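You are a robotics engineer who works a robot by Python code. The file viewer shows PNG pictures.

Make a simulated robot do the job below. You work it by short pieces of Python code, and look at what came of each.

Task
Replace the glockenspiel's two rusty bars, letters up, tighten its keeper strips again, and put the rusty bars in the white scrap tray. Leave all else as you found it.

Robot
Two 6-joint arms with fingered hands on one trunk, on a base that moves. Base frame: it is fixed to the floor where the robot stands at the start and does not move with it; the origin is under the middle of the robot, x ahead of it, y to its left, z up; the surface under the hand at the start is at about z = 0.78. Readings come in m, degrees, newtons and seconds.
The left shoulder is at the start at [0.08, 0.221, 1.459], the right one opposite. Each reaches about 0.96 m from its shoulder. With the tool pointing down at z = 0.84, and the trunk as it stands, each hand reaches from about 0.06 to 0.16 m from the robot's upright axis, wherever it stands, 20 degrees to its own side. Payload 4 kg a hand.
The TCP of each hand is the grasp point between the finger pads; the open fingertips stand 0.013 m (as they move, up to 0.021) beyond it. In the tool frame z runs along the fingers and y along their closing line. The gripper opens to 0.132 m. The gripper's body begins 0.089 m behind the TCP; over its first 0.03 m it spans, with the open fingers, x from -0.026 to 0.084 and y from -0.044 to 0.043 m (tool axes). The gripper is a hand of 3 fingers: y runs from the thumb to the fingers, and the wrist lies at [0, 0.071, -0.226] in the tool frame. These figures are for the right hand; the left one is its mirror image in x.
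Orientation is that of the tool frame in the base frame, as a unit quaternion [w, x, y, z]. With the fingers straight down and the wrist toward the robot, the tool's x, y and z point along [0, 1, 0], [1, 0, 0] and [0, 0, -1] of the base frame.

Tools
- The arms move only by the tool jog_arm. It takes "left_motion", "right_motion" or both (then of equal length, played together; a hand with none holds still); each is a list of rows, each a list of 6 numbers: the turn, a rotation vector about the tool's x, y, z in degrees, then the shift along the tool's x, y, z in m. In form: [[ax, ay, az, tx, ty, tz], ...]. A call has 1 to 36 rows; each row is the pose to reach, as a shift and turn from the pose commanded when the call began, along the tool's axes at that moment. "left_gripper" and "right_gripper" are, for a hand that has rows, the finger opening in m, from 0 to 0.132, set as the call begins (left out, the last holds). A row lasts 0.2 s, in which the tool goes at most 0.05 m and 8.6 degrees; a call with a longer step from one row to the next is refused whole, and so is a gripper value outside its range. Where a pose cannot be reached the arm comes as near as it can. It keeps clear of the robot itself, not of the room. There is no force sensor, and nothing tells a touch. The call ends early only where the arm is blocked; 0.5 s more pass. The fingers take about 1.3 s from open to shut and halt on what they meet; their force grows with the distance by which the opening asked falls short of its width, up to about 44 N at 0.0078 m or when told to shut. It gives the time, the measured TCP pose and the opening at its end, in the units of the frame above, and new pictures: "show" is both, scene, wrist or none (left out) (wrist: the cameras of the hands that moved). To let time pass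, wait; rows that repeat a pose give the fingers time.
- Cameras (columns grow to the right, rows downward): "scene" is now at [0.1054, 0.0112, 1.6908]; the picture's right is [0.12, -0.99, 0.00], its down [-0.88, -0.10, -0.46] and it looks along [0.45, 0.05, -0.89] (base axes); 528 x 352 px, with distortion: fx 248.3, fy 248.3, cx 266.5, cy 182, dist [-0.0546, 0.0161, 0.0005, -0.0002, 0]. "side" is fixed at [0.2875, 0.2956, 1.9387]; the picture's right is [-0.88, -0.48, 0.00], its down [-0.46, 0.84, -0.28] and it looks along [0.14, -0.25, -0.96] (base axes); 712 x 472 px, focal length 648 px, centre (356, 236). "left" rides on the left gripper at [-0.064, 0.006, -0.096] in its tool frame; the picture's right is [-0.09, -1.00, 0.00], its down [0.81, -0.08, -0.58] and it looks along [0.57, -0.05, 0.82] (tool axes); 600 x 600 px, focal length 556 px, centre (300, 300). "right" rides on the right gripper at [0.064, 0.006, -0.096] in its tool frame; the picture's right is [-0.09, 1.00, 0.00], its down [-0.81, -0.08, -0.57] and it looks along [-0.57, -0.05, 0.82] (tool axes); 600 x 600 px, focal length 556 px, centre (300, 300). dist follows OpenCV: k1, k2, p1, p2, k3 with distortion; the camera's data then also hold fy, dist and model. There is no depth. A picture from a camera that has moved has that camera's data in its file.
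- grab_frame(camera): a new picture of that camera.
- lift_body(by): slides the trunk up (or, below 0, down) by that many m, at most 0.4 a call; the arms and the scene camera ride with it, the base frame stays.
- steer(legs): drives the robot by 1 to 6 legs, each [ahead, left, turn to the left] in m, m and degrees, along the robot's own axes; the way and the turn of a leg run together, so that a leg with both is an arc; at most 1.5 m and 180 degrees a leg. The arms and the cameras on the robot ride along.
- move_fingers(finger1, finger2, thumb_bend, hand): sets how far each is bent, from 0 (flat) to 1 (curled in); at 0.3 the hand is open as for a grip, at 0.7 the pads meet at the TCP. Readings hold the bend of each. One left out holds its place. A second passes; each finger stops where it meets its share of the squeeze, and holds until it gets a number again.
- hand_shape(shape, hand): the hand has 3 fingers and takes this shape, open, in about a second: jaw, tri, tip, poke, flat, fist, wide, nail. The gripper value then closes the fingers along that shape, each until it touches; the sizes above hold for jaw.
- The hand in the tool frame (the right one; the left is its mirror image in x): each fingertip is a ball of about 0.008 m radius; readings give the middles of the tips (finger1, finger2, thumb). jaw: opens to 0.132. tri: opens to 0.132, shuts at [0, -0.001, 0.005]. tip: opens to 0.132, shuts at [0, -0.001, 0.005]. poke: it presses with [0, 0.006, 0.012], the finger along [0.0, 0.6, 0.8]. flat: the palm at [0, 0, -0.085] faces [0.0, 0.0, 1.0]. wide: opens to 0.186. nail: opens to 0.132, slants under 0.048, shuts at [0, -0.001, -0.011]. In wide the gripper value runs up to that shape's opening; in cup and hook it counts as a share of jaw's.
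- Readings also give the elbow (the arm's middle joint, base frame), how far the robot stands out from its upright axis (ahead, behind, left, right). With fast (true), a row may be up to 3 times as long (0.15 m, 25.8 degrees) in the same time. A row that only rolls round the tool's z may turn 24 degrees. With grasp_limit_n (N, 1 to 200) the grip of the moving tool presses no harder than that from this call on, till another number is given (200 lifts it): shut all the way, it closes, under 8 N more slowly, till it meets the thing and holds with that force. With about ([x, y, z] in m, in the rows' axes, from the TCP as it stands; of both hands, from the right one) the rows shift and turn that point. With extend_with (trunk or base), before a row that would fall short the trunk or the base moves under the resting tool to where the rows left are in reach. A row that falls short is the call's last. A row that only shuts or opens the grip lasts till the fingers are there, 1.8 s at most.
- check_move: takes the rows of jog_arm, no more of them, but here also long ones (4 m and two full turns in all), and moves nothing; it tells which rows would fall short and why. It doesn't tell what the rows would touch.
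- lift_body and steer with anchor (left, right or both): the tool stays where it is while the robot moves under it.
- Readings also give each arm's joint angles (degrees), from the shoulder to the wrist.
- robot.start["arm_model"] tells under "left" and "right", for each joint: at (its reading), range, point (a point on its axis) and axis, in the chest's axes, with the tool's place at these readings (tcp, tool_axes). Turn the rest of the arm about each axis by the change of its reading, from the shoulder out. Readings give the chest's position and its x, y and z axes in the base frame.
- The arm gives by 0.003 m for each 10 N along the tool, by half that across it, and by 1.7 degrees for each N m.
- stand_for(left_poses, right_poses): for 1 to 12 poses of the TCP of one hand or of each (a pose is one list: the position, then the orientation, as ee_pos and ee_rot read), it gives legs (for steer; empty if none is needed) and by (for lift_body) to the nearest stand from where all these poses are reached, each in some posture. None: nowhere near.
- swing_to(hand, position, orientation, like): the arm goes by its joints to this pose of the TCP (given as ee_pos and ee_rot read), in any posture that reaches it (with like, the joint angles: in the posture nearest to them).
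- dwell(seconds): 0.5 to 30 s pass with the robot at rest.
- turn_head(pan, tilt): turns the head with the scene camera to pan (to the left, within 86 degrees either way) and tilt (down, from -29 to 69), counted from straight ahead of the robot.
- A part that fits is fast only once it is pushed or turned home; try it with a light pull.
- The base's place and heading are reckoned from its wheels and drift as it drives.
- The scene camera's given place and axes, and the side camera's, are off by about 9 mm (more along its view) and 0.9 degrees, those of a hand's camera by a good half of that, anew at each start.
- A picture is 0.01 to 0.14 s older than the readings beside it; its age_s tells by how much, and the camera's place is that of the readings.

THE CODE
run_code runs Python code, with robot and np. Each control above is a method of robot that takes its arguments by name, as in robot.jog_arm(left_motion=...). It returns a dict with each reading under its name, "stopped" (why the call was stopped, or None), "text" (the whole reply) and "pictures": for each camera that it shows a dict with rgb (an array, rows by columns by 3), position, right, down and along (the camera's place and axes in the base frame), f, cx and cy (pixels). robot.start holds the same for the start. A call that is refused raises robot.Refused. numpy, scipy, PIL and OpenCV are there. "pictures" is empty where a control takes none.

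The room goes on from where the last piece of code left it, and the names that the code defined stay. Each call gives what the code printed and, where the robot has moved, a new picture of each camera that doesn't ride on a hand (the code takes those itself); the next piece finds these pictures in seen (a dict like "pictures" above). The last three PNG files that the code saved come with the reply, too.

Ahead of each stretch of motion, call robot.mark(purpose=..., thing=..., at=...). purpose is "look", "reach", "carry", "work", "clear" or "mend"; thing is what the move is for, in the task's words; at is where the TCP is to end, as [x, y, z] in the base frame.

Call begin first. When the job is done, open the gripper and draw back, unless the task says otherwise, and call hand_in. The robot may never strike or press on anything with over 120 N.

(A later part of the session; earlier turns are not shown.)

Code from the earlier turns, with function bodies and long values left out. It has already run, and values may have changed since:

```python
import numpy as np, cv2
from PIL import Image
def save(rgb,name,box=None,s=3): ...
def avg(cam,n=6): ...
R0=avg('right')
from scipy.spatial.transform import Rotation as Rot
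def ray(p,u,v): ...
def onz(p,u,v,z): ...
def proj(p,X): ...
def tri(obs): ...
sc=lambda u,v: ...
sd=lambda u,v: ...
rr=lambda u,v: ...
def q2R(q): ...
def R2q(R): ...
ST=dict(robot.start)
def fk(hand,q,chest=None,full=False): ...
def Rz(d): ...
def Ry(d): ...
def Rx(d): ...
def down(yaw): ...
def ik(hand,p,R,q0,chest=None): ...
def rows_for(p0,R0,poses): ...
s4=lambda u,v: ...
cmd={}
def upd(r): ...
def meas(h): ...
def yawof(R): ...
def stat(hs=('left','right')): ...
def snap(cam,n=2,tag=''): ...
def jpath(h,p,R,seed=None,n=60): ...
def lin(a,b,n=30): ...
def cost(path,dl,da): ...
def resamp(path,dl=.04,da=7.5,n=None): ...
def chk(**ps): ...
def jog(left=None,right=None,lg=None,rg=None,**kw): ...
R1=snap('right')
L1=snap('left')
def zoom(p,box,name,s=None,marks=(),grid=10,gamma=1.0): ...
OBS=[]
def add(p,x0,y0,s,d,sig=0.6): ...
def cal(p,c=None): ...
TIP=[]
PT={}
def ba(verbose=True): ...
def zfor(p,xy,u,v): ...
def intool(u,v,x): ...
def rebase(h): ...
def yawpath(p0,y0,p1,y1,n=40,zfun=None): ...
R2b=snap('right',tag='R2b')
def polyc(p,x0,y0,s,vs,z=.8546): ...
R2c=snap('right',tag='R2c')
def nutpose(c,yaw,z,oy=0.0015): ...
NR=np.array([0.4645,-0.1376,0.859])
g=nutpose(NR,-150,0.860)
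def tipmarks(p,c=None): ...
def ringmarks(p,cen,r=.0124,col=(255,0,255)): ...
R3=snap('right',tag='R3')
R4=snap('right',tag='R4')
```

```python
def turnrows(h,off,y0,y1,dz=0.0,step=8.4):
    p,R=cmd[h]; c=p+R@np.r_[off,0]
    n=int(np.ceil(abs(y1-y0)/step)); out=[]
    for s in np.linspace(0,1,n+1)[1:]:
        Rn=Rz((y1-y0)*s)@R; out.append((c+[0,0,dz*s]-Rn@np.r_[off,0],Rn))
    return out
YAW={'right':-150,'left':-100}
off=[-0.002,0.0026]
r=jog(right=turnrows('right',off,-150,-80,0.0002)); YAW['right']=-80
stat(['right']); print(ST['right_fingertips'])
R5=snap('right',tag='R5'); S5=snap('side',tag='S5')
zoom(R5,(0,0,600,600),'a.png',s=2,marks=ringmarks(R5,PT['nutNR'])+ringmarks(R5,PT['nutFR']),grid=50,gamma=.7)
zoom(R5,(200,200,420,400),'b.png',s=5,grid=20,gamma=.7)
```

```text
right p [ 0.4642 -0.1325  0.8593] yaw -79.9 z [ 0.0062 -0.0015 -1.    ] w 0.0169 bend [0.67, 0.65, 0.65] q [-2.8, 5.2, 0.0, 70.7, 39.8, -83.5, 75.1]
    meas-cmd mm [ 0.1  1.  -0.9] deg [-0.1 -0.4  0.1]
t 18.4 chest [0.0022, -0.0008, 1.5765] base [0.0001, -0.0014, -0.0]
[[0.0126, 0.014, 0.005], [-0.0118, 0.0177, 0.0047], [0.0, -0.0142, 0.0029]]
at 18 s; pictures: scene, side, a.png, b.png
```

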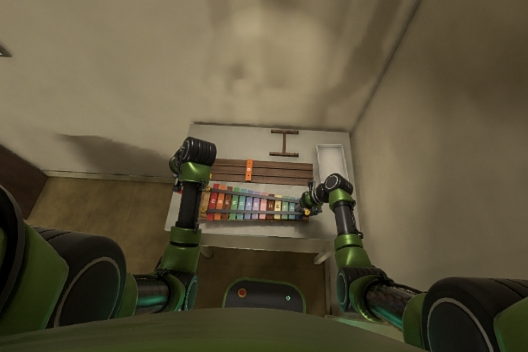

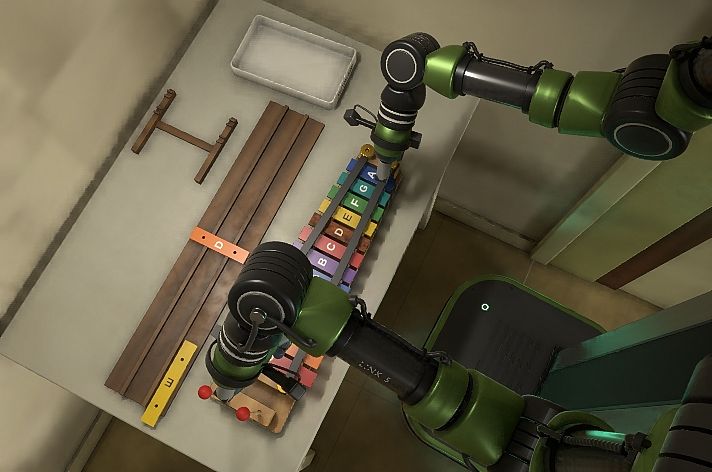

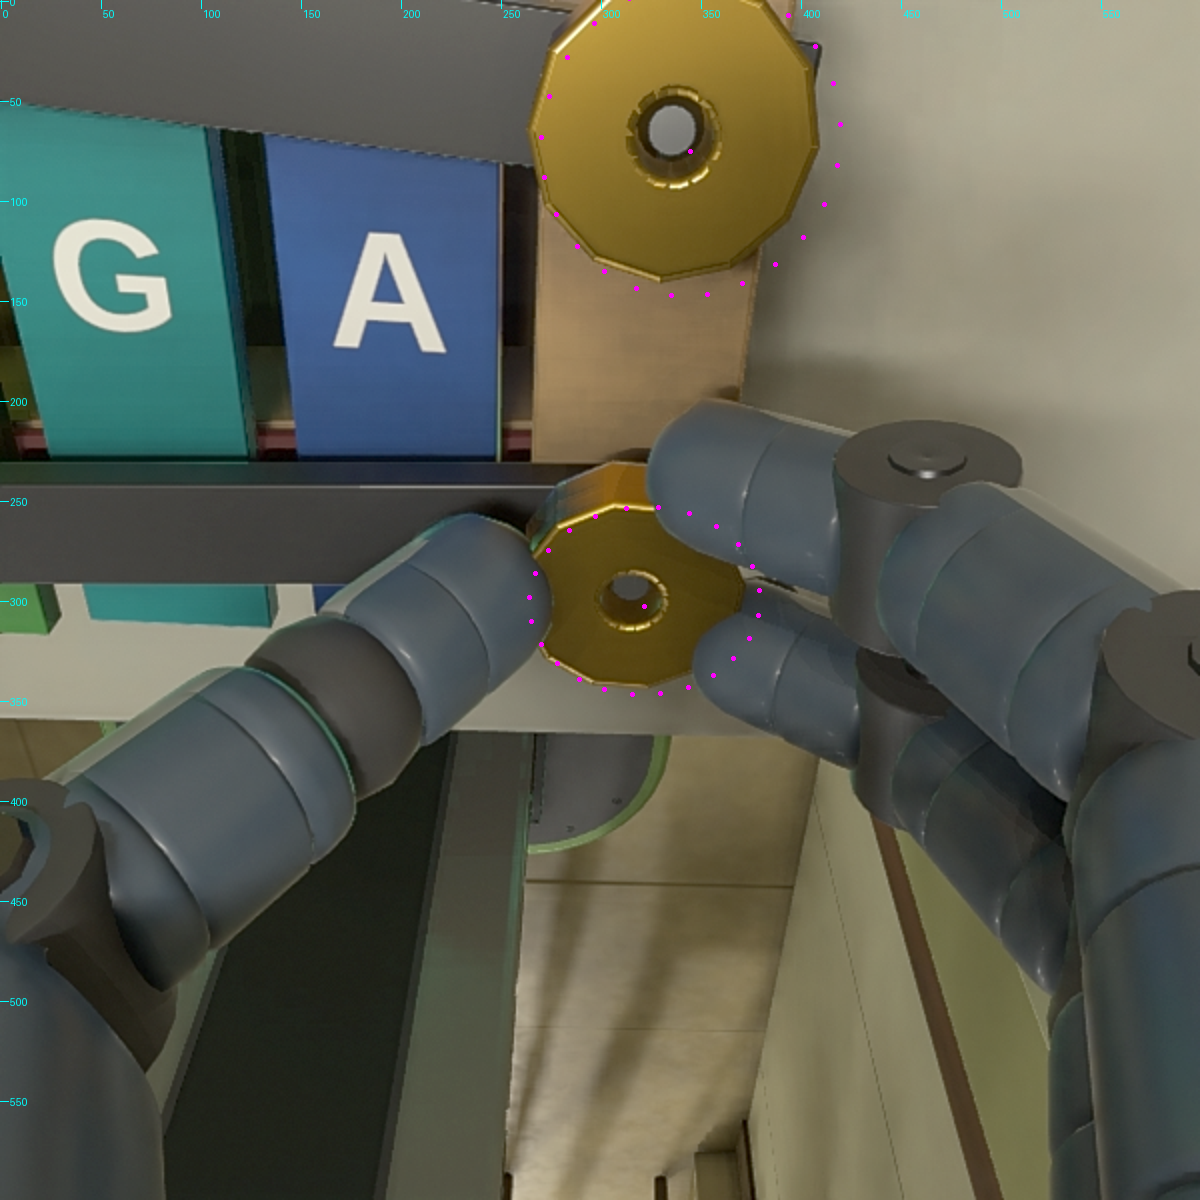

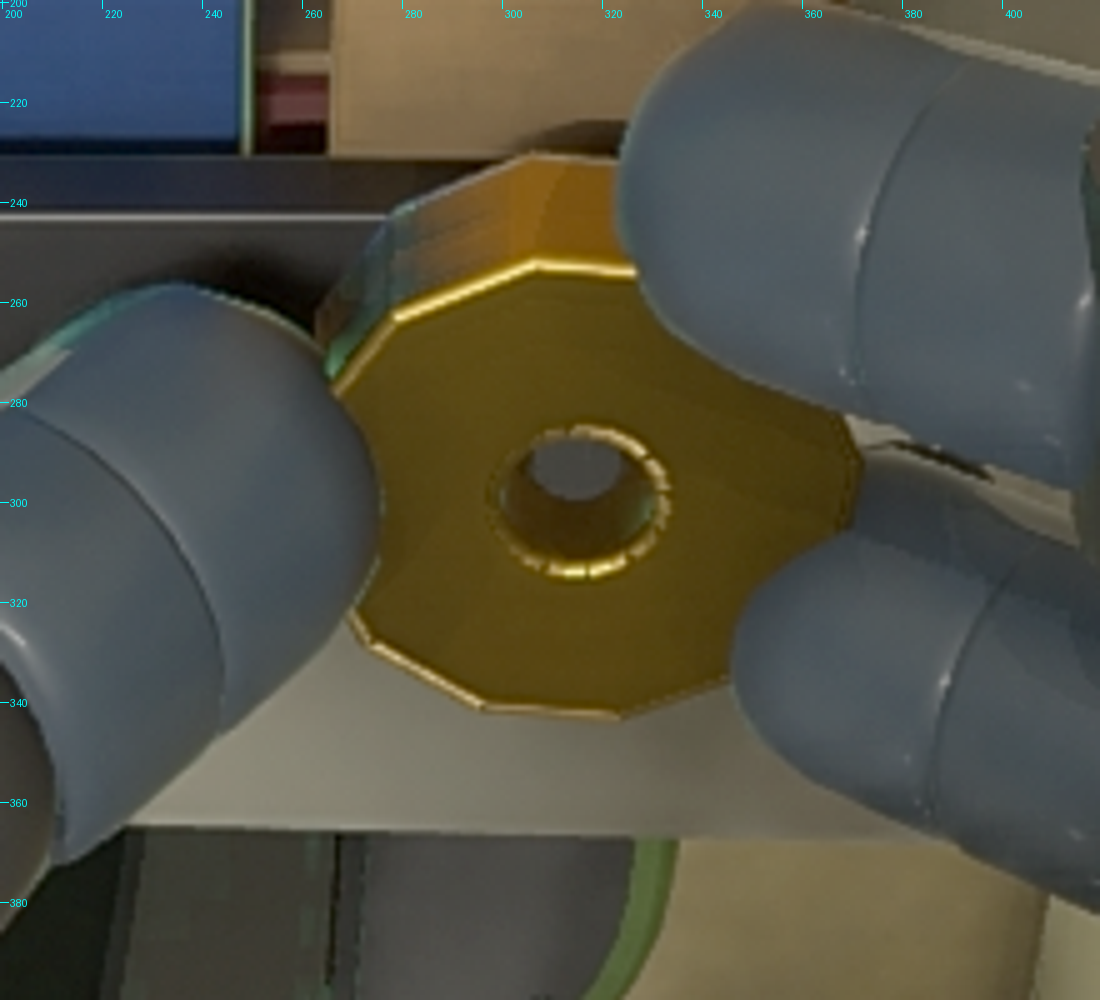

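```python
rows=turnrows('right',off,-80,150,0.0012)
r=chk(right=rows)
if 'every row' in r['text']:
    r=jog(right=rows); YAW['right']=150
    stat(['right']); print(ST['right_fingertips'])
    R6=snap('right',tag='R6'); S6=snap('side',tag='S6')
    zoom(R6,(0,0,600,600),'a.png',s=2,marks=ringmarks(R6,PT['nutNR'])+ringmarks(R6,PT['nutFR']),grid=50,gamma=.7)
    zoom(R6,(200,200,420,400),'b.png',s=5,grid=20,gamma=.7)
```

```text
right hand would fall short: row 22, 23, 24, 25, 26, 27, 28 (row 22: joint 6 at its end (1 is at the shoulder); short by 0.002 m and 95.0 degrees; another posture of the arm reaches the last pose; with extend_with the robot looks for a place from which the rows are in reach)
right fingertips at the last pose, as now bent (base frame): [[0.446, -0.141, 0.856], [0.455, -0.119, 0.856], [0.476, -0.145, 0.858]]
at 18 s; pictures: scene, side
```

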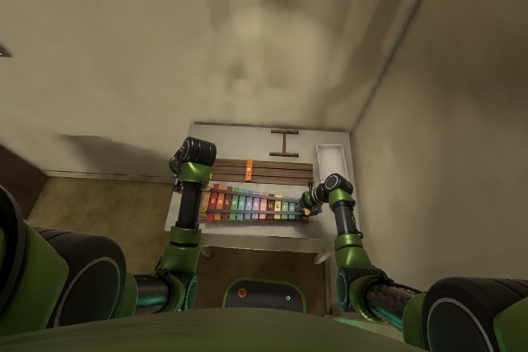

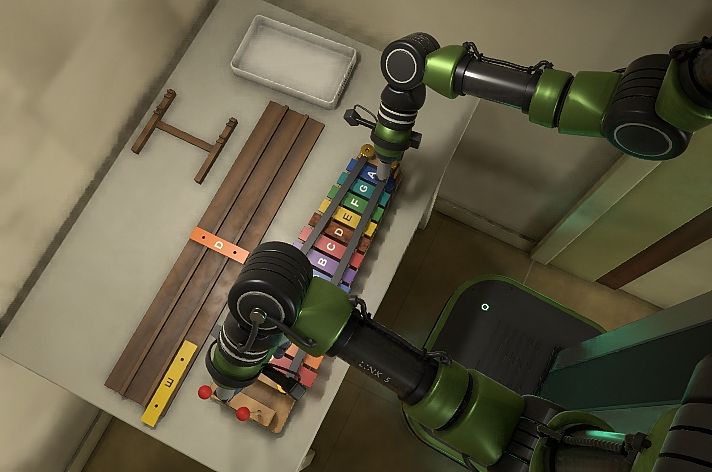

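```python
def rows_for(p0,R0,poses):
    out=[];prev=np.zeros(3)
    for p,R in poses:
        v=Rot.from_matrix(R0.T@R).as_rotvec(); a=np.linalg.norm(v)
        if a>1e-6:
            cands=[v/a*(a+2*np.pi*k) for k in(-1,0,1)]; v=min(cands,key=lambda c:np.linalg.norm(c-prev))
        prev=v; out.append([float(x) for x in np.r_[np.degrees(v),R0.T@(np.array(p)-p0)]])
    return out
r=chk(right=rows)
if 'every row' in r['text']:
    r=jog(right=rows); YAW['right']=150
    stat(['right']); print(ST['right_fingertips'])
    R6=snap('right',tag='R6'); S6=snap('side',tag='S6')
    zoom(R6,(0,0,600,600),'a.png',s=2,marks=ringmarks(R6,PT['nutNR'])+ringmarks(R6,PT['nutFR']),grid=50,gamma=.7)
    zoom(R6,(200,200,420,400),'b.png',s=5,grid=20,gamma=.7)
```

```text
every row is in reach
right fingertips at the last pose, as now bent (base frame): [[0.446, -0.141, 0.856], [0.455, -0.119, 0.856], [0.476, -0.145, 0.858]]
right p [ 0.4635 -0.1375  0.8596] yaw 150.0 z [-0.0035 -0.002  -1.    ] w 0.0164 bend [0.68, 0.66, 0.65] q [-20.2, -3.0, 0.0, 80.0, -37.0, -55.3, -114.1]
    meas-cmd mm [-0.3  1.9 -1.8] deg [-0.1  0.2  0. ]
t 24.6 chest [0.0031, 0.0002, 1.5759] base [0.0001, -0.0014, -0.0]
[[0.0121, 0.0112, 0.0033], [-0.0124, 0.0151, 0.0044], [0.0005, -0.0141, 0.003]]
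at 25 s; pictures: scene, side, a.png, b.png
```

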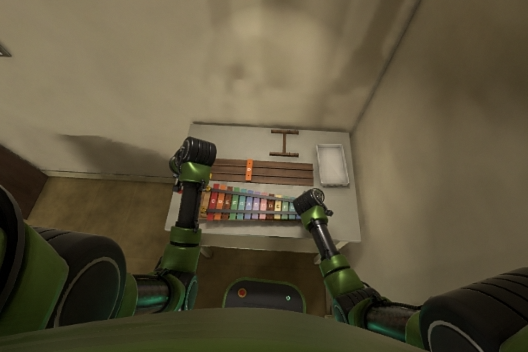

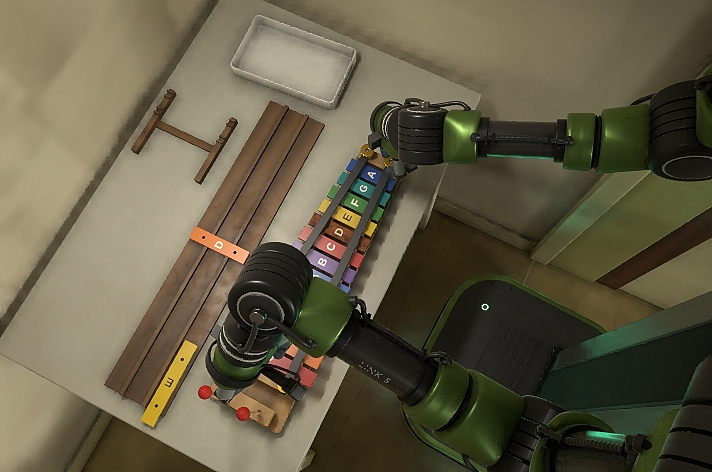

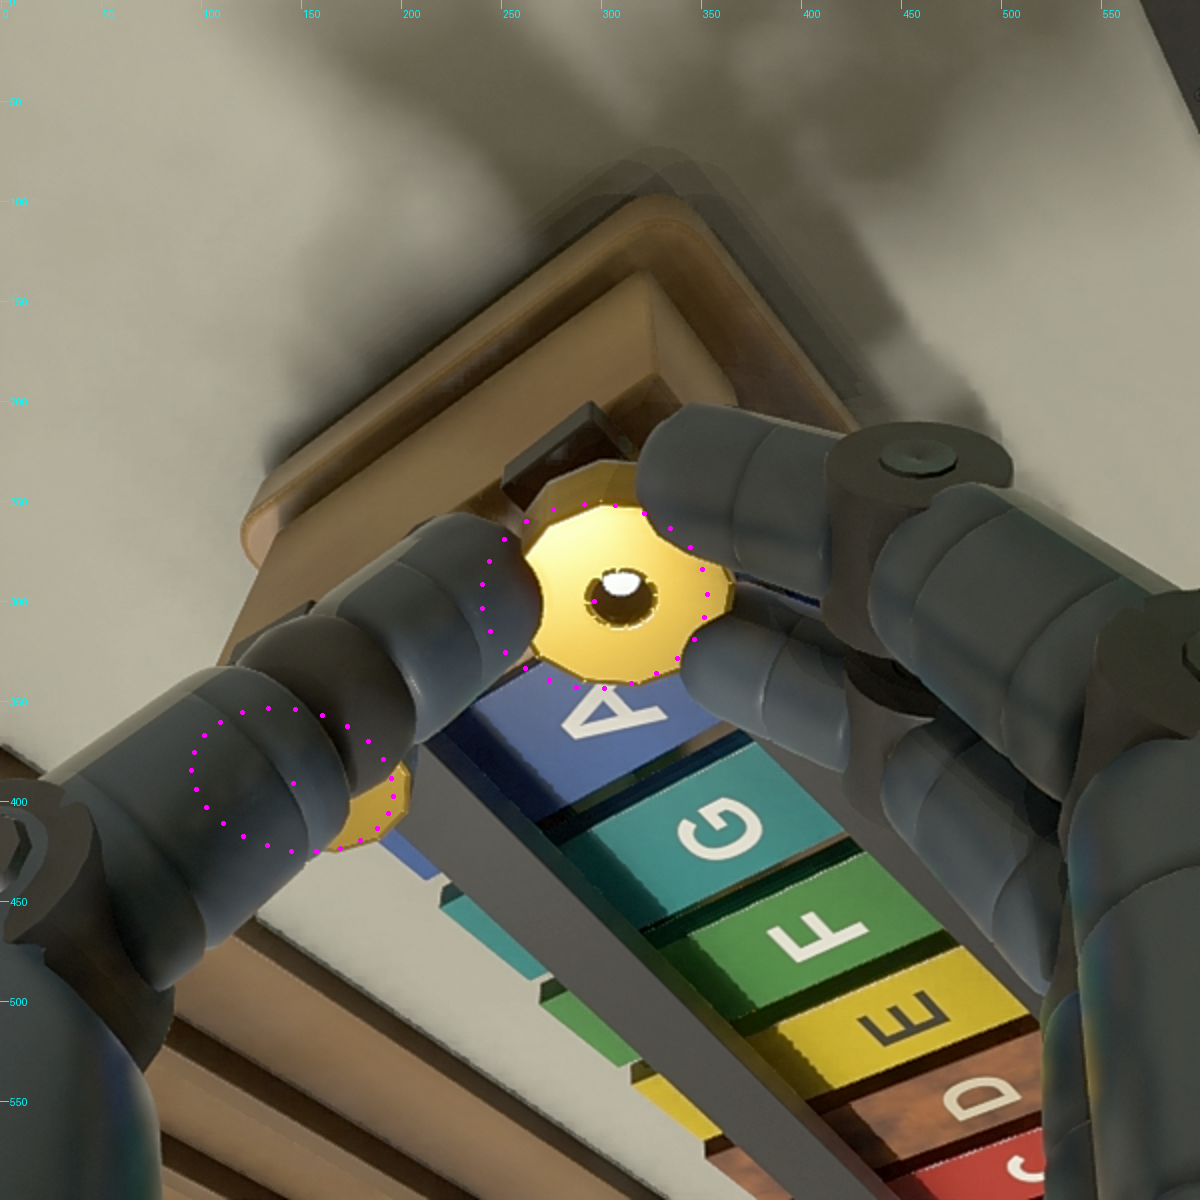

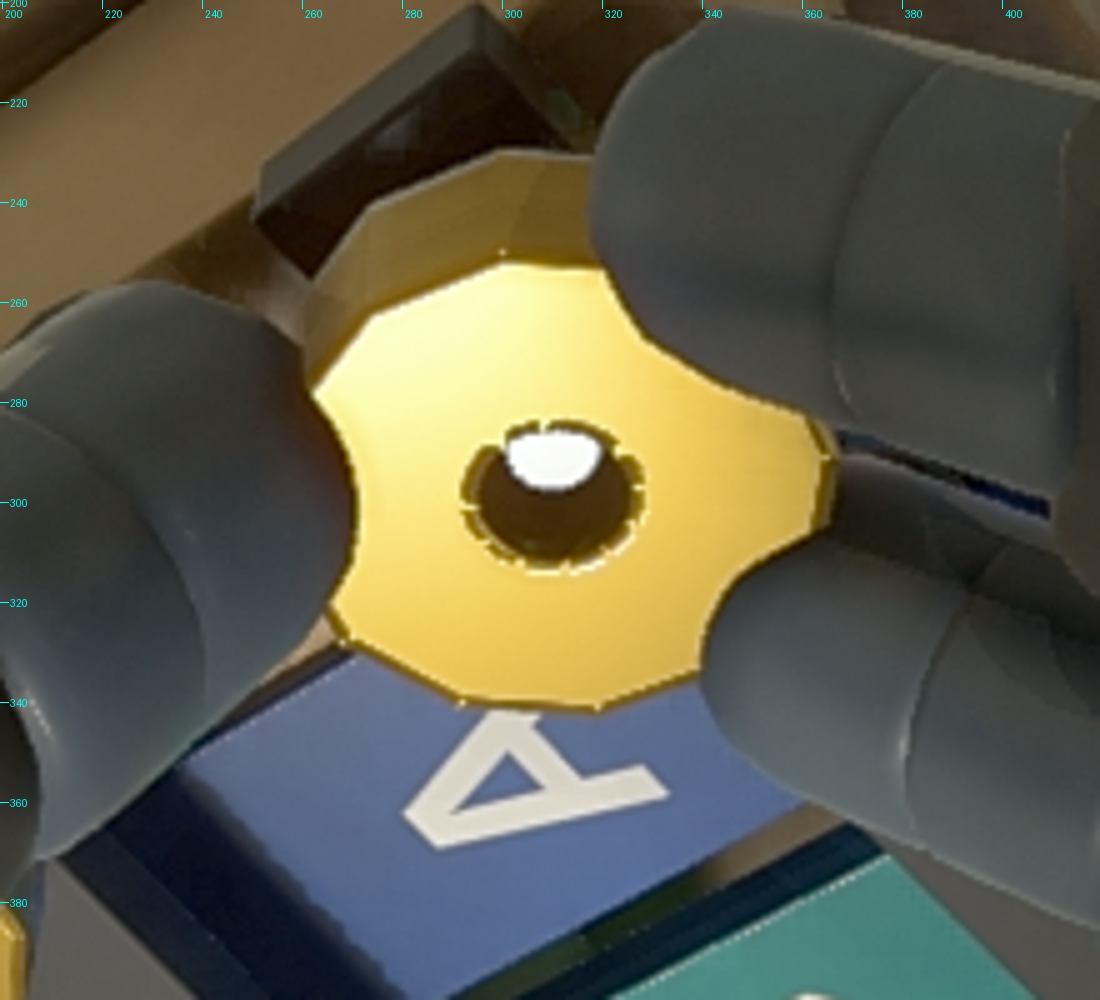

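```python
def tile(ims,name,cols=None):
    cols=cols or len(ims); w=max(i.width for i in ims);h=max(i.height for i in ims); rows_=-(-len(ims)//cols)
    T=Image.new('RGB',(w*cols,h*rows_))
    for k,i in enumerate(ims): T.paste(i,((k%cols)*w,(k//cols)*h))
    T.save(name)
tile([zoom(p,(286,274,340,324),None,s=11,grid=5,gamma=.6) for p in(R3,R4,R5,R6)],'a.png',2)
zoom(R6,(220,170,360,290),'b.png',s=9,grid=10,gamma=.45)
zoom(R3,(250,170,390,290),'c.png',s=9,grid=10,gamma=.45)
```

```text
at 25 s; pictures: a.png, b.png, c.png
```

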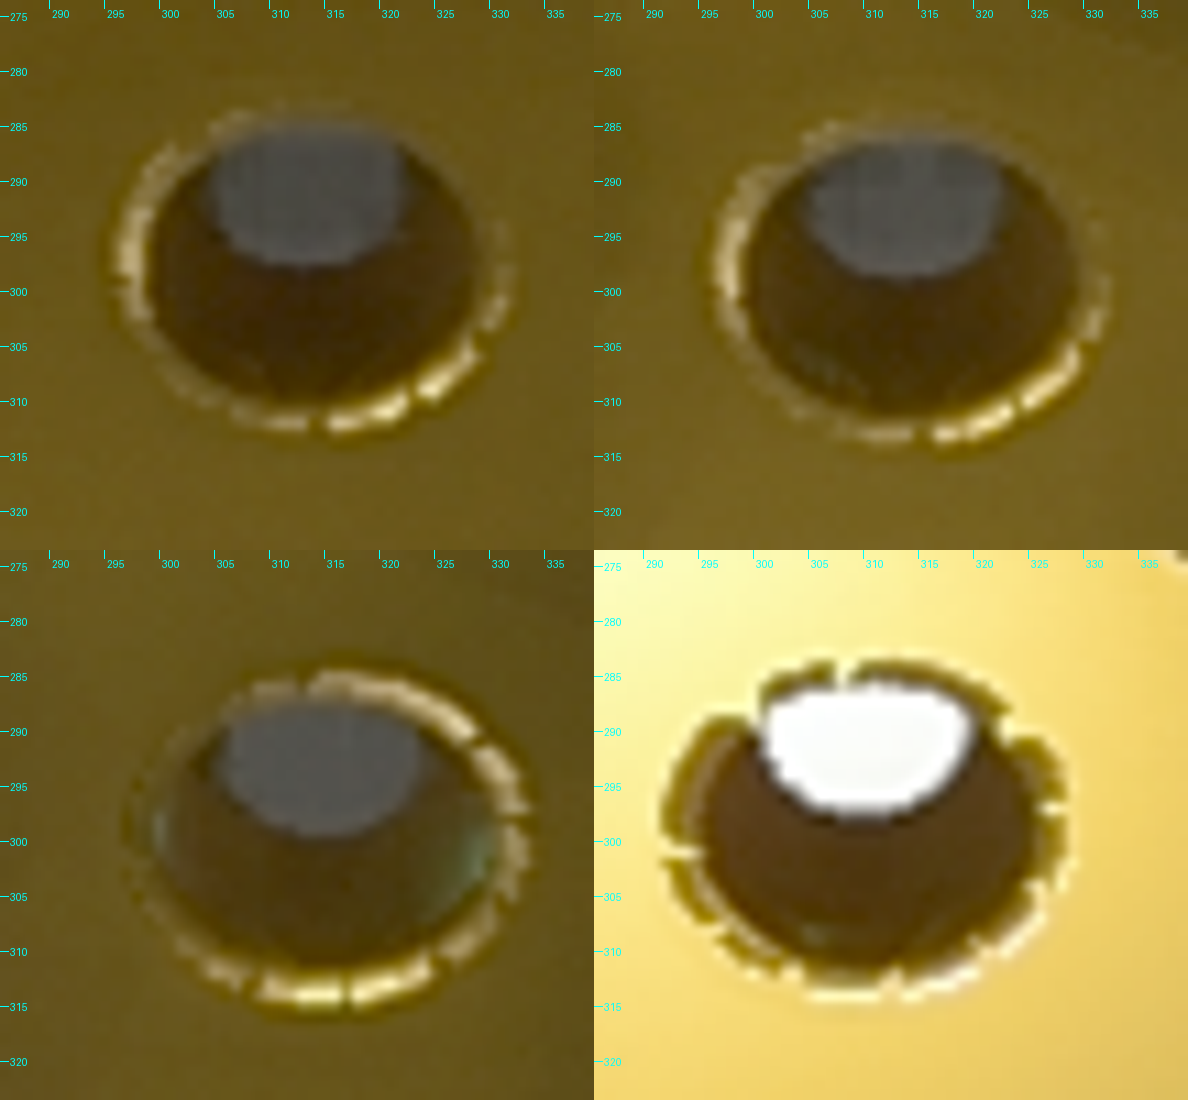

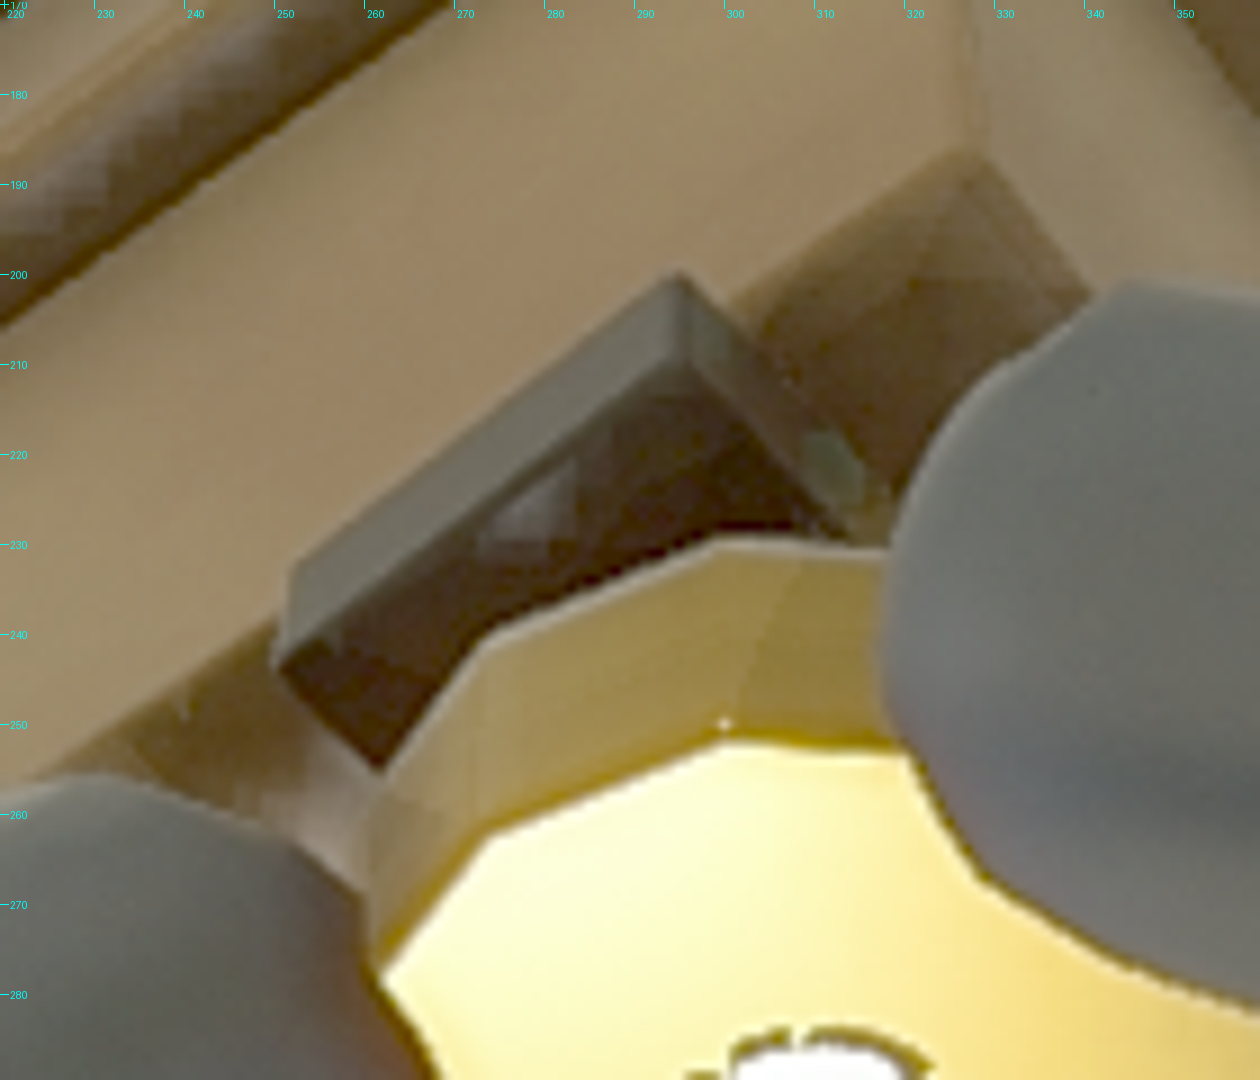

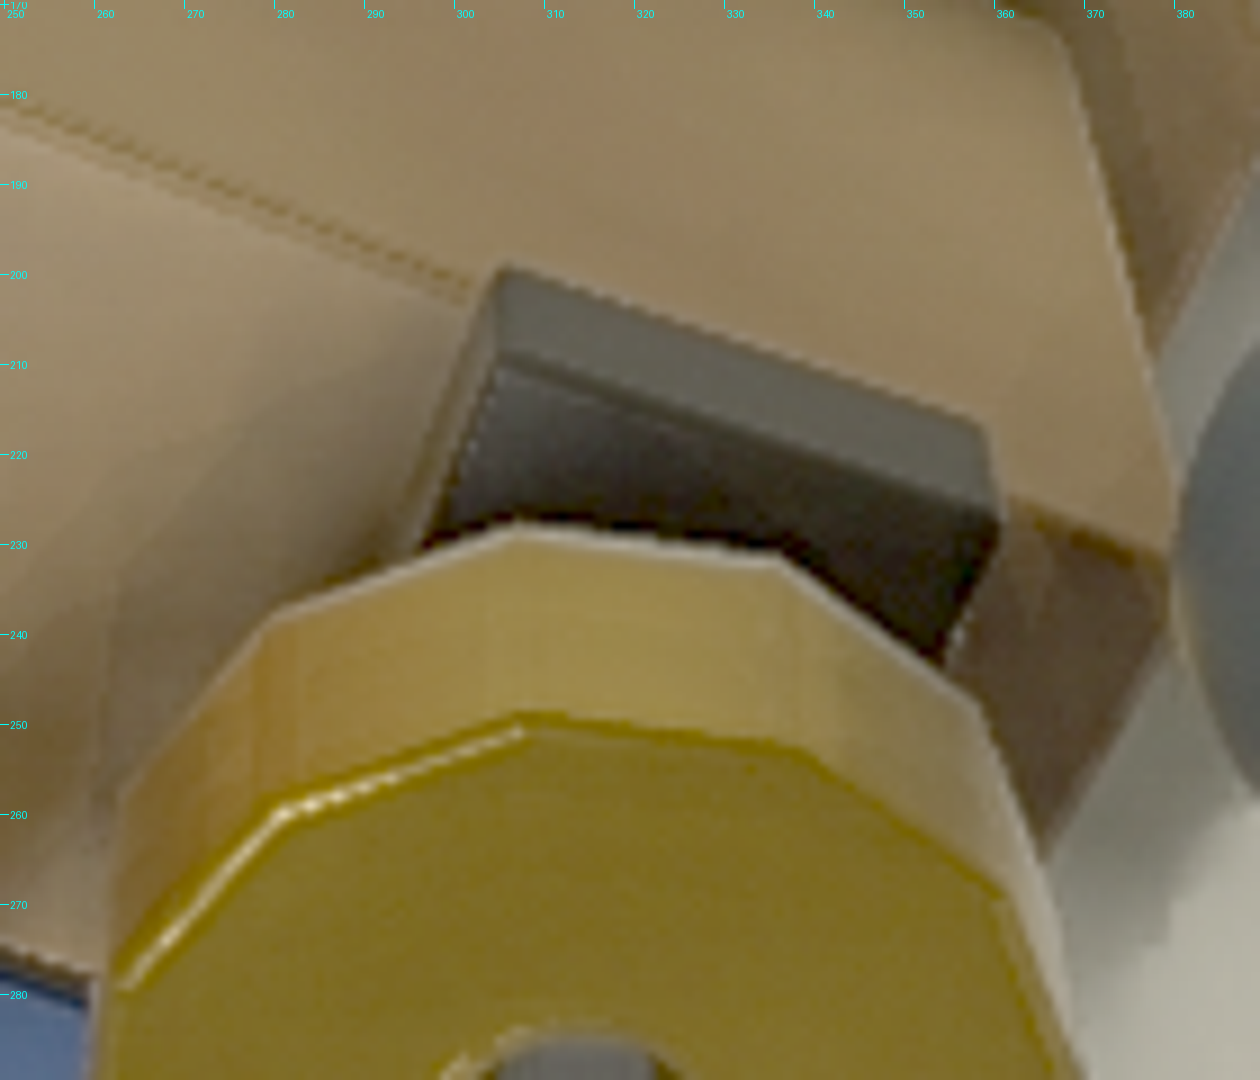

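```python
def up(h,dz): return (cmd[h][0]+[0,0,dz],cmd[h][1])
r=jog(right=[up('right',.0025)]*2)
stat(['right']); print(ST['right_fingertips'])
R7=snap('right',tag='R7')
tile([zoom(p,(230,180,390,350),None,s=4,grid=10,gamma=.7) for p in(R6,R7)],'a.png',2)
tile([zoom(p,(286,274,340,324),None,s=11,grid=5,gamma=.6) for p in(R6,R7)],'b.png',2)
d=np.abs(R6['rgb'].astype(int)-R7['rgb']).clip(0,60)*4
save(d.astype(np.uint8),'c.png',None,1.3)
```

```text
right p [ 0.4635 -0.1388  0.8611] yaw 150.0 z [-0.0062 -0.0013 -1.    ] w 0.0163 bend [0.68, 0.66, 0.65] q [-20.2, -3.1, 0.0, 80.5, -37.0, -55.5, -114.2]
    meas-cmd mm [-0.3  0.6 -2.8] deg [-0.1  0.4  0. ]
t 25.2 chest [0.0039, 0.0005, 1.5771] base [0.0001, -0.0014, -0.0]
[[0.0119, 0.0131, 0.0041], [-0.0124, 0.0151, 0.0044], [0.0005, -0.0141, 0.003]]
at 25 s; pictures: scene, side, a.png, b.png, c.png
```

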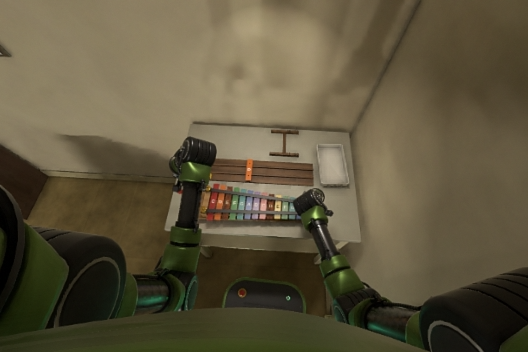

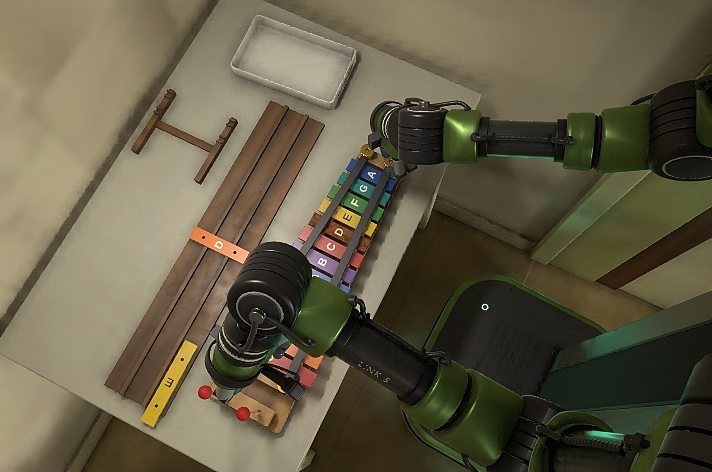

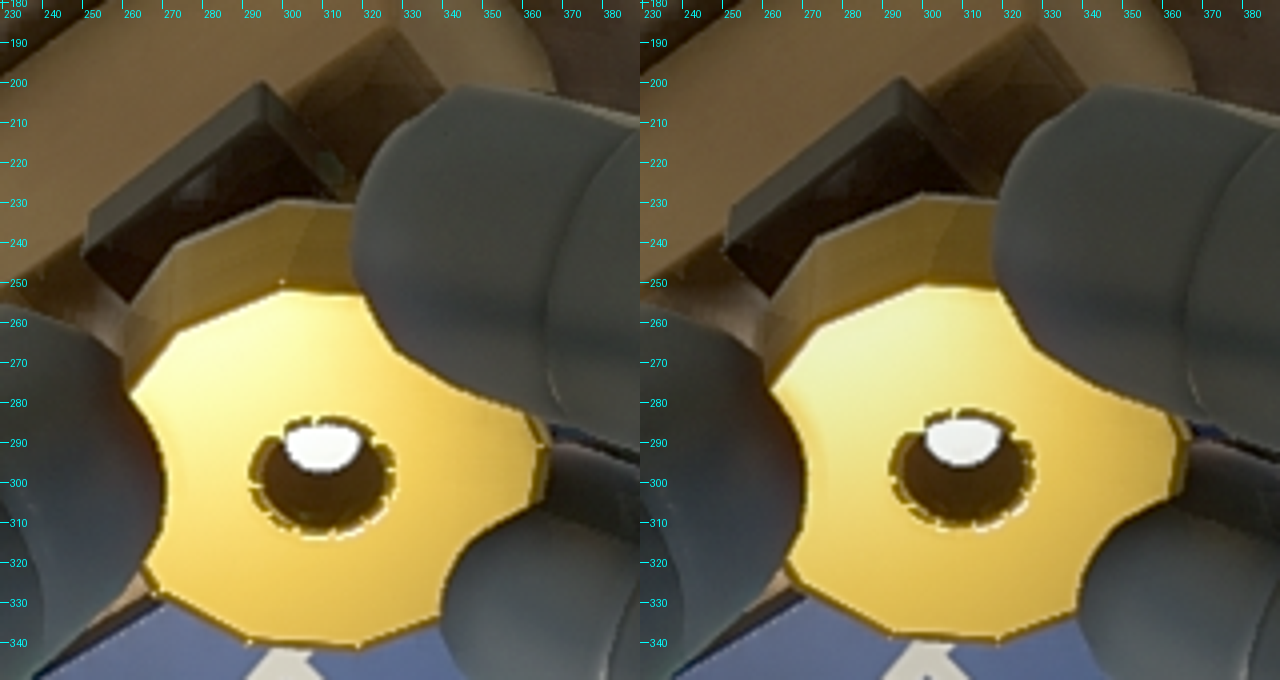

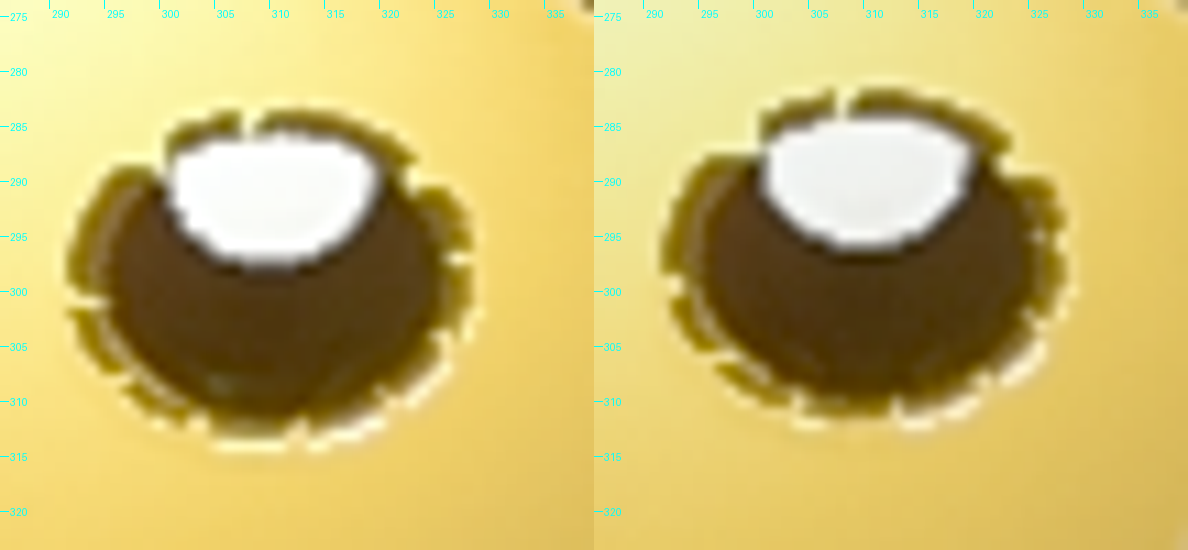

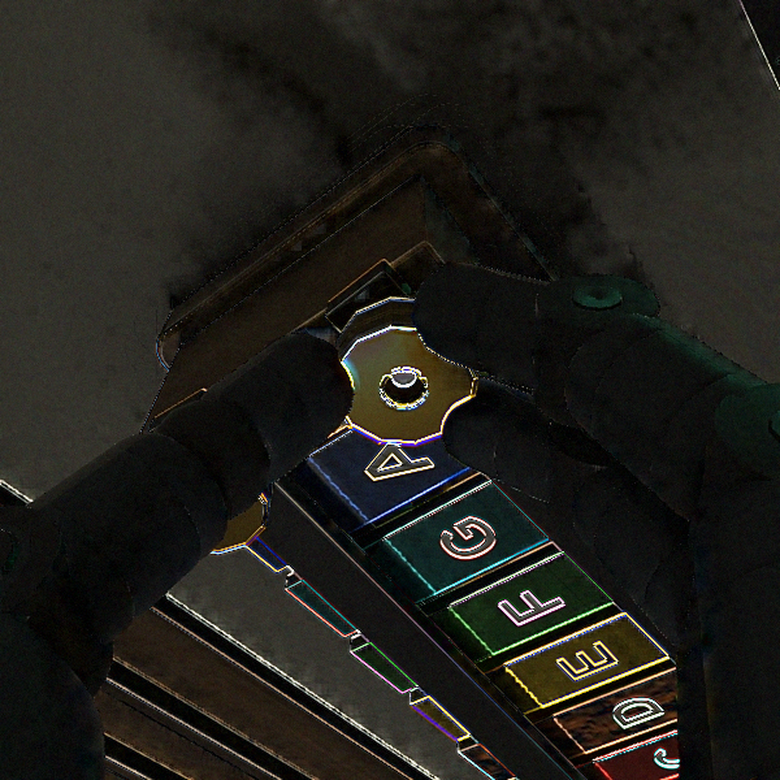

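```python
p,R=cmd['right']; NRc=(p+R@np.r_[off,0]); print('nut centre in cmd frame',NRc)
NRc=np.r_[NRc[:2],0.8590]
def backrows(h,c,y0,y1,lift=0.012,step=22):
    p,R=cmd[h]; top=np.r_[c[:2],c[2]+lift]
    out=[(np.r_[p[:2],min(p[2],c[2]+.001)],R),(np.r_[p[:2],c[2]+.003],R),(top,R)]
    n=int(np.ceil(abs(y1-y0)/step))
    out+=[(top,down(y0+(y1-y0)*s)) for s in np.linspace(0,1,n+1)[1:]]
    out+=[(np.r_[c[:2],c[2]+.004],down(y1)),(np.array(c,float),down(y1))]
    return out
robot.mark(purpose='work',thing='near right thumb nut',at=[float(x) for x in NRc])
r=jog(right=backrows('right',NRc,150,-150),rg=0.035); YAW['right']=-150
stat(['right']); print(ST['right_fingertips'])
R8=snap('right',tag='R8')
tile([zoom(p,(150,180,450,370),None,s=4,grid=20,gamma=.7) for p in(R3,R8)],'a.png',1)
```

```text
nut centre in cmd frame [ 0.4625 -0.1364  0.8639]
right p [ 0.4631 -0.1339  0.8592] yaw -150.2 z [ 0.001   0.0017 -1.    ] w 0.0367 bend [0.59, 0.6, 0.59] q [-9.0, -5.8, 0.0, 82.8, 20.7, -40.5, 147.9]
    meas-cmd mm [0.6 2.5 0.2] deg [ 0.1 -0.1 -0.2]
t 29.5 chest [0.0027, 0.0001, 1.5772] base [0.0001, -0.0014, -0.0]
[[0.0117, 0.0257, 0.005], [-0.0121, 0.0242, 0.0053], [0.0, -0.0268, 0.0026]]
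at 30 s; pictures: scene, side, a.png
```

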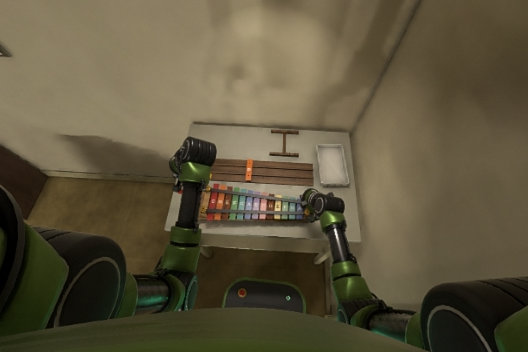

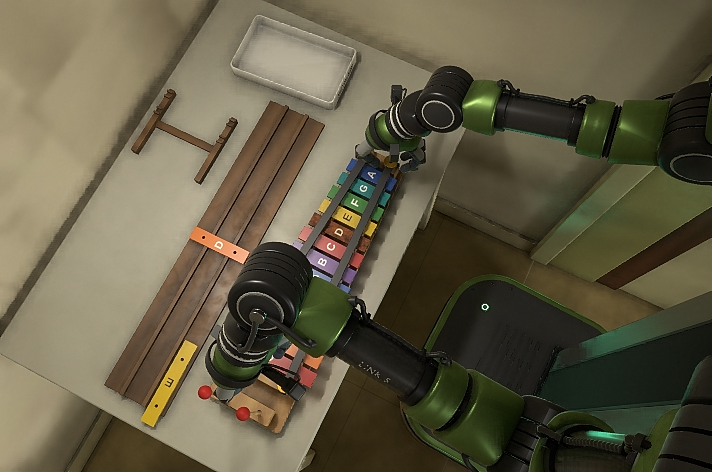

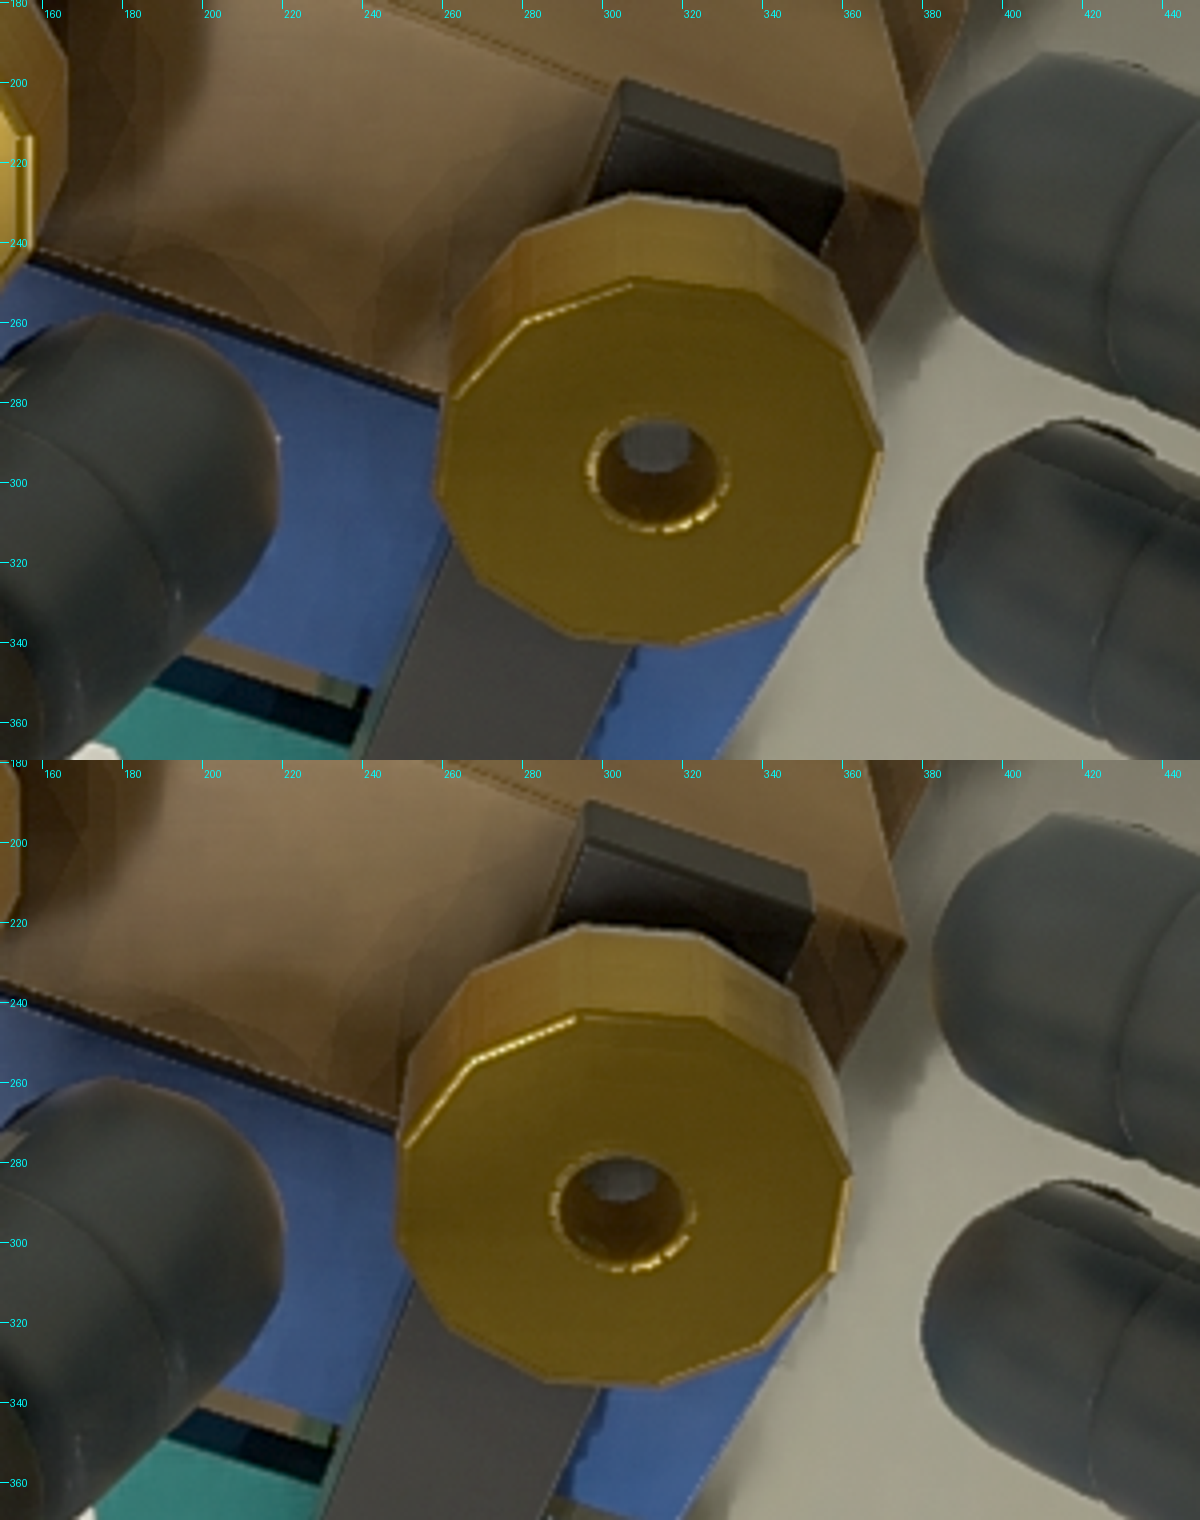

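```python
def stroke(h,y0,y1,dz,step=15):
    p,R=cmd[h]; n=int(np.ceil(abs(y1-y0)/step))
    return [(p+[0,0,dz*s],Rz((y1-y0)*s)@R) for s in np.linspace(0,1,n+1)[1:]]
r=jog(right=[cmd['right']],rg=0.0,grasp_limit_n=25)
print(ST['right_fingertips'],ST['right_grip_width'],ST['time'])
R9=snap('right',tag='R9')
r=jog(right=stroke('right',-150,150,0.0025)); YAW['right']=150
stat(['right']); print(ST['right_fingertips'])
R10=snap('right',tag='R10')
tile([zoom(p,(220,180,380,350),None,s=4,grid=10,gamma=.7) for p in(R9,R10)],'a.png',2)
tile([zoom(p,(276,268,330,318),None,s=11,grid=5,gamma=.6) for p in(R9,R10)],'b.png',2)
```

```text
[[0.0121, 0.0145, 0.0051], [-0.0125, 0.0135, 0.0053], [0.0007, -0.0174, 0.0049]] 0.0158 31.0
right p [ 0.4641 -0.1337  0.8598] yaw 149.7 z [-0.0037  0.0025 -1.    ] w 0.0146 bend [0.65, 0.7, 0.65] q [-20.7, -2.9, 0.0, 80.1, -37.1, -55.6, -113.3]
    meas-cmd mm [ 1.6  2.7 -1.7] deg [ 0.1  0.2 -0.3]
t 35.6 chest [0.0034, 0.0014, 1.5769] base [0.0001, -0.0012, -0.0]
[[0.0114, 0.0162, 0.0045], [-0.0116, 0.0077, 0.0042], [-0.0003, -0.0152, 0.0031]]
at 36 s; pictures: scene, side, a.png, b.png
```

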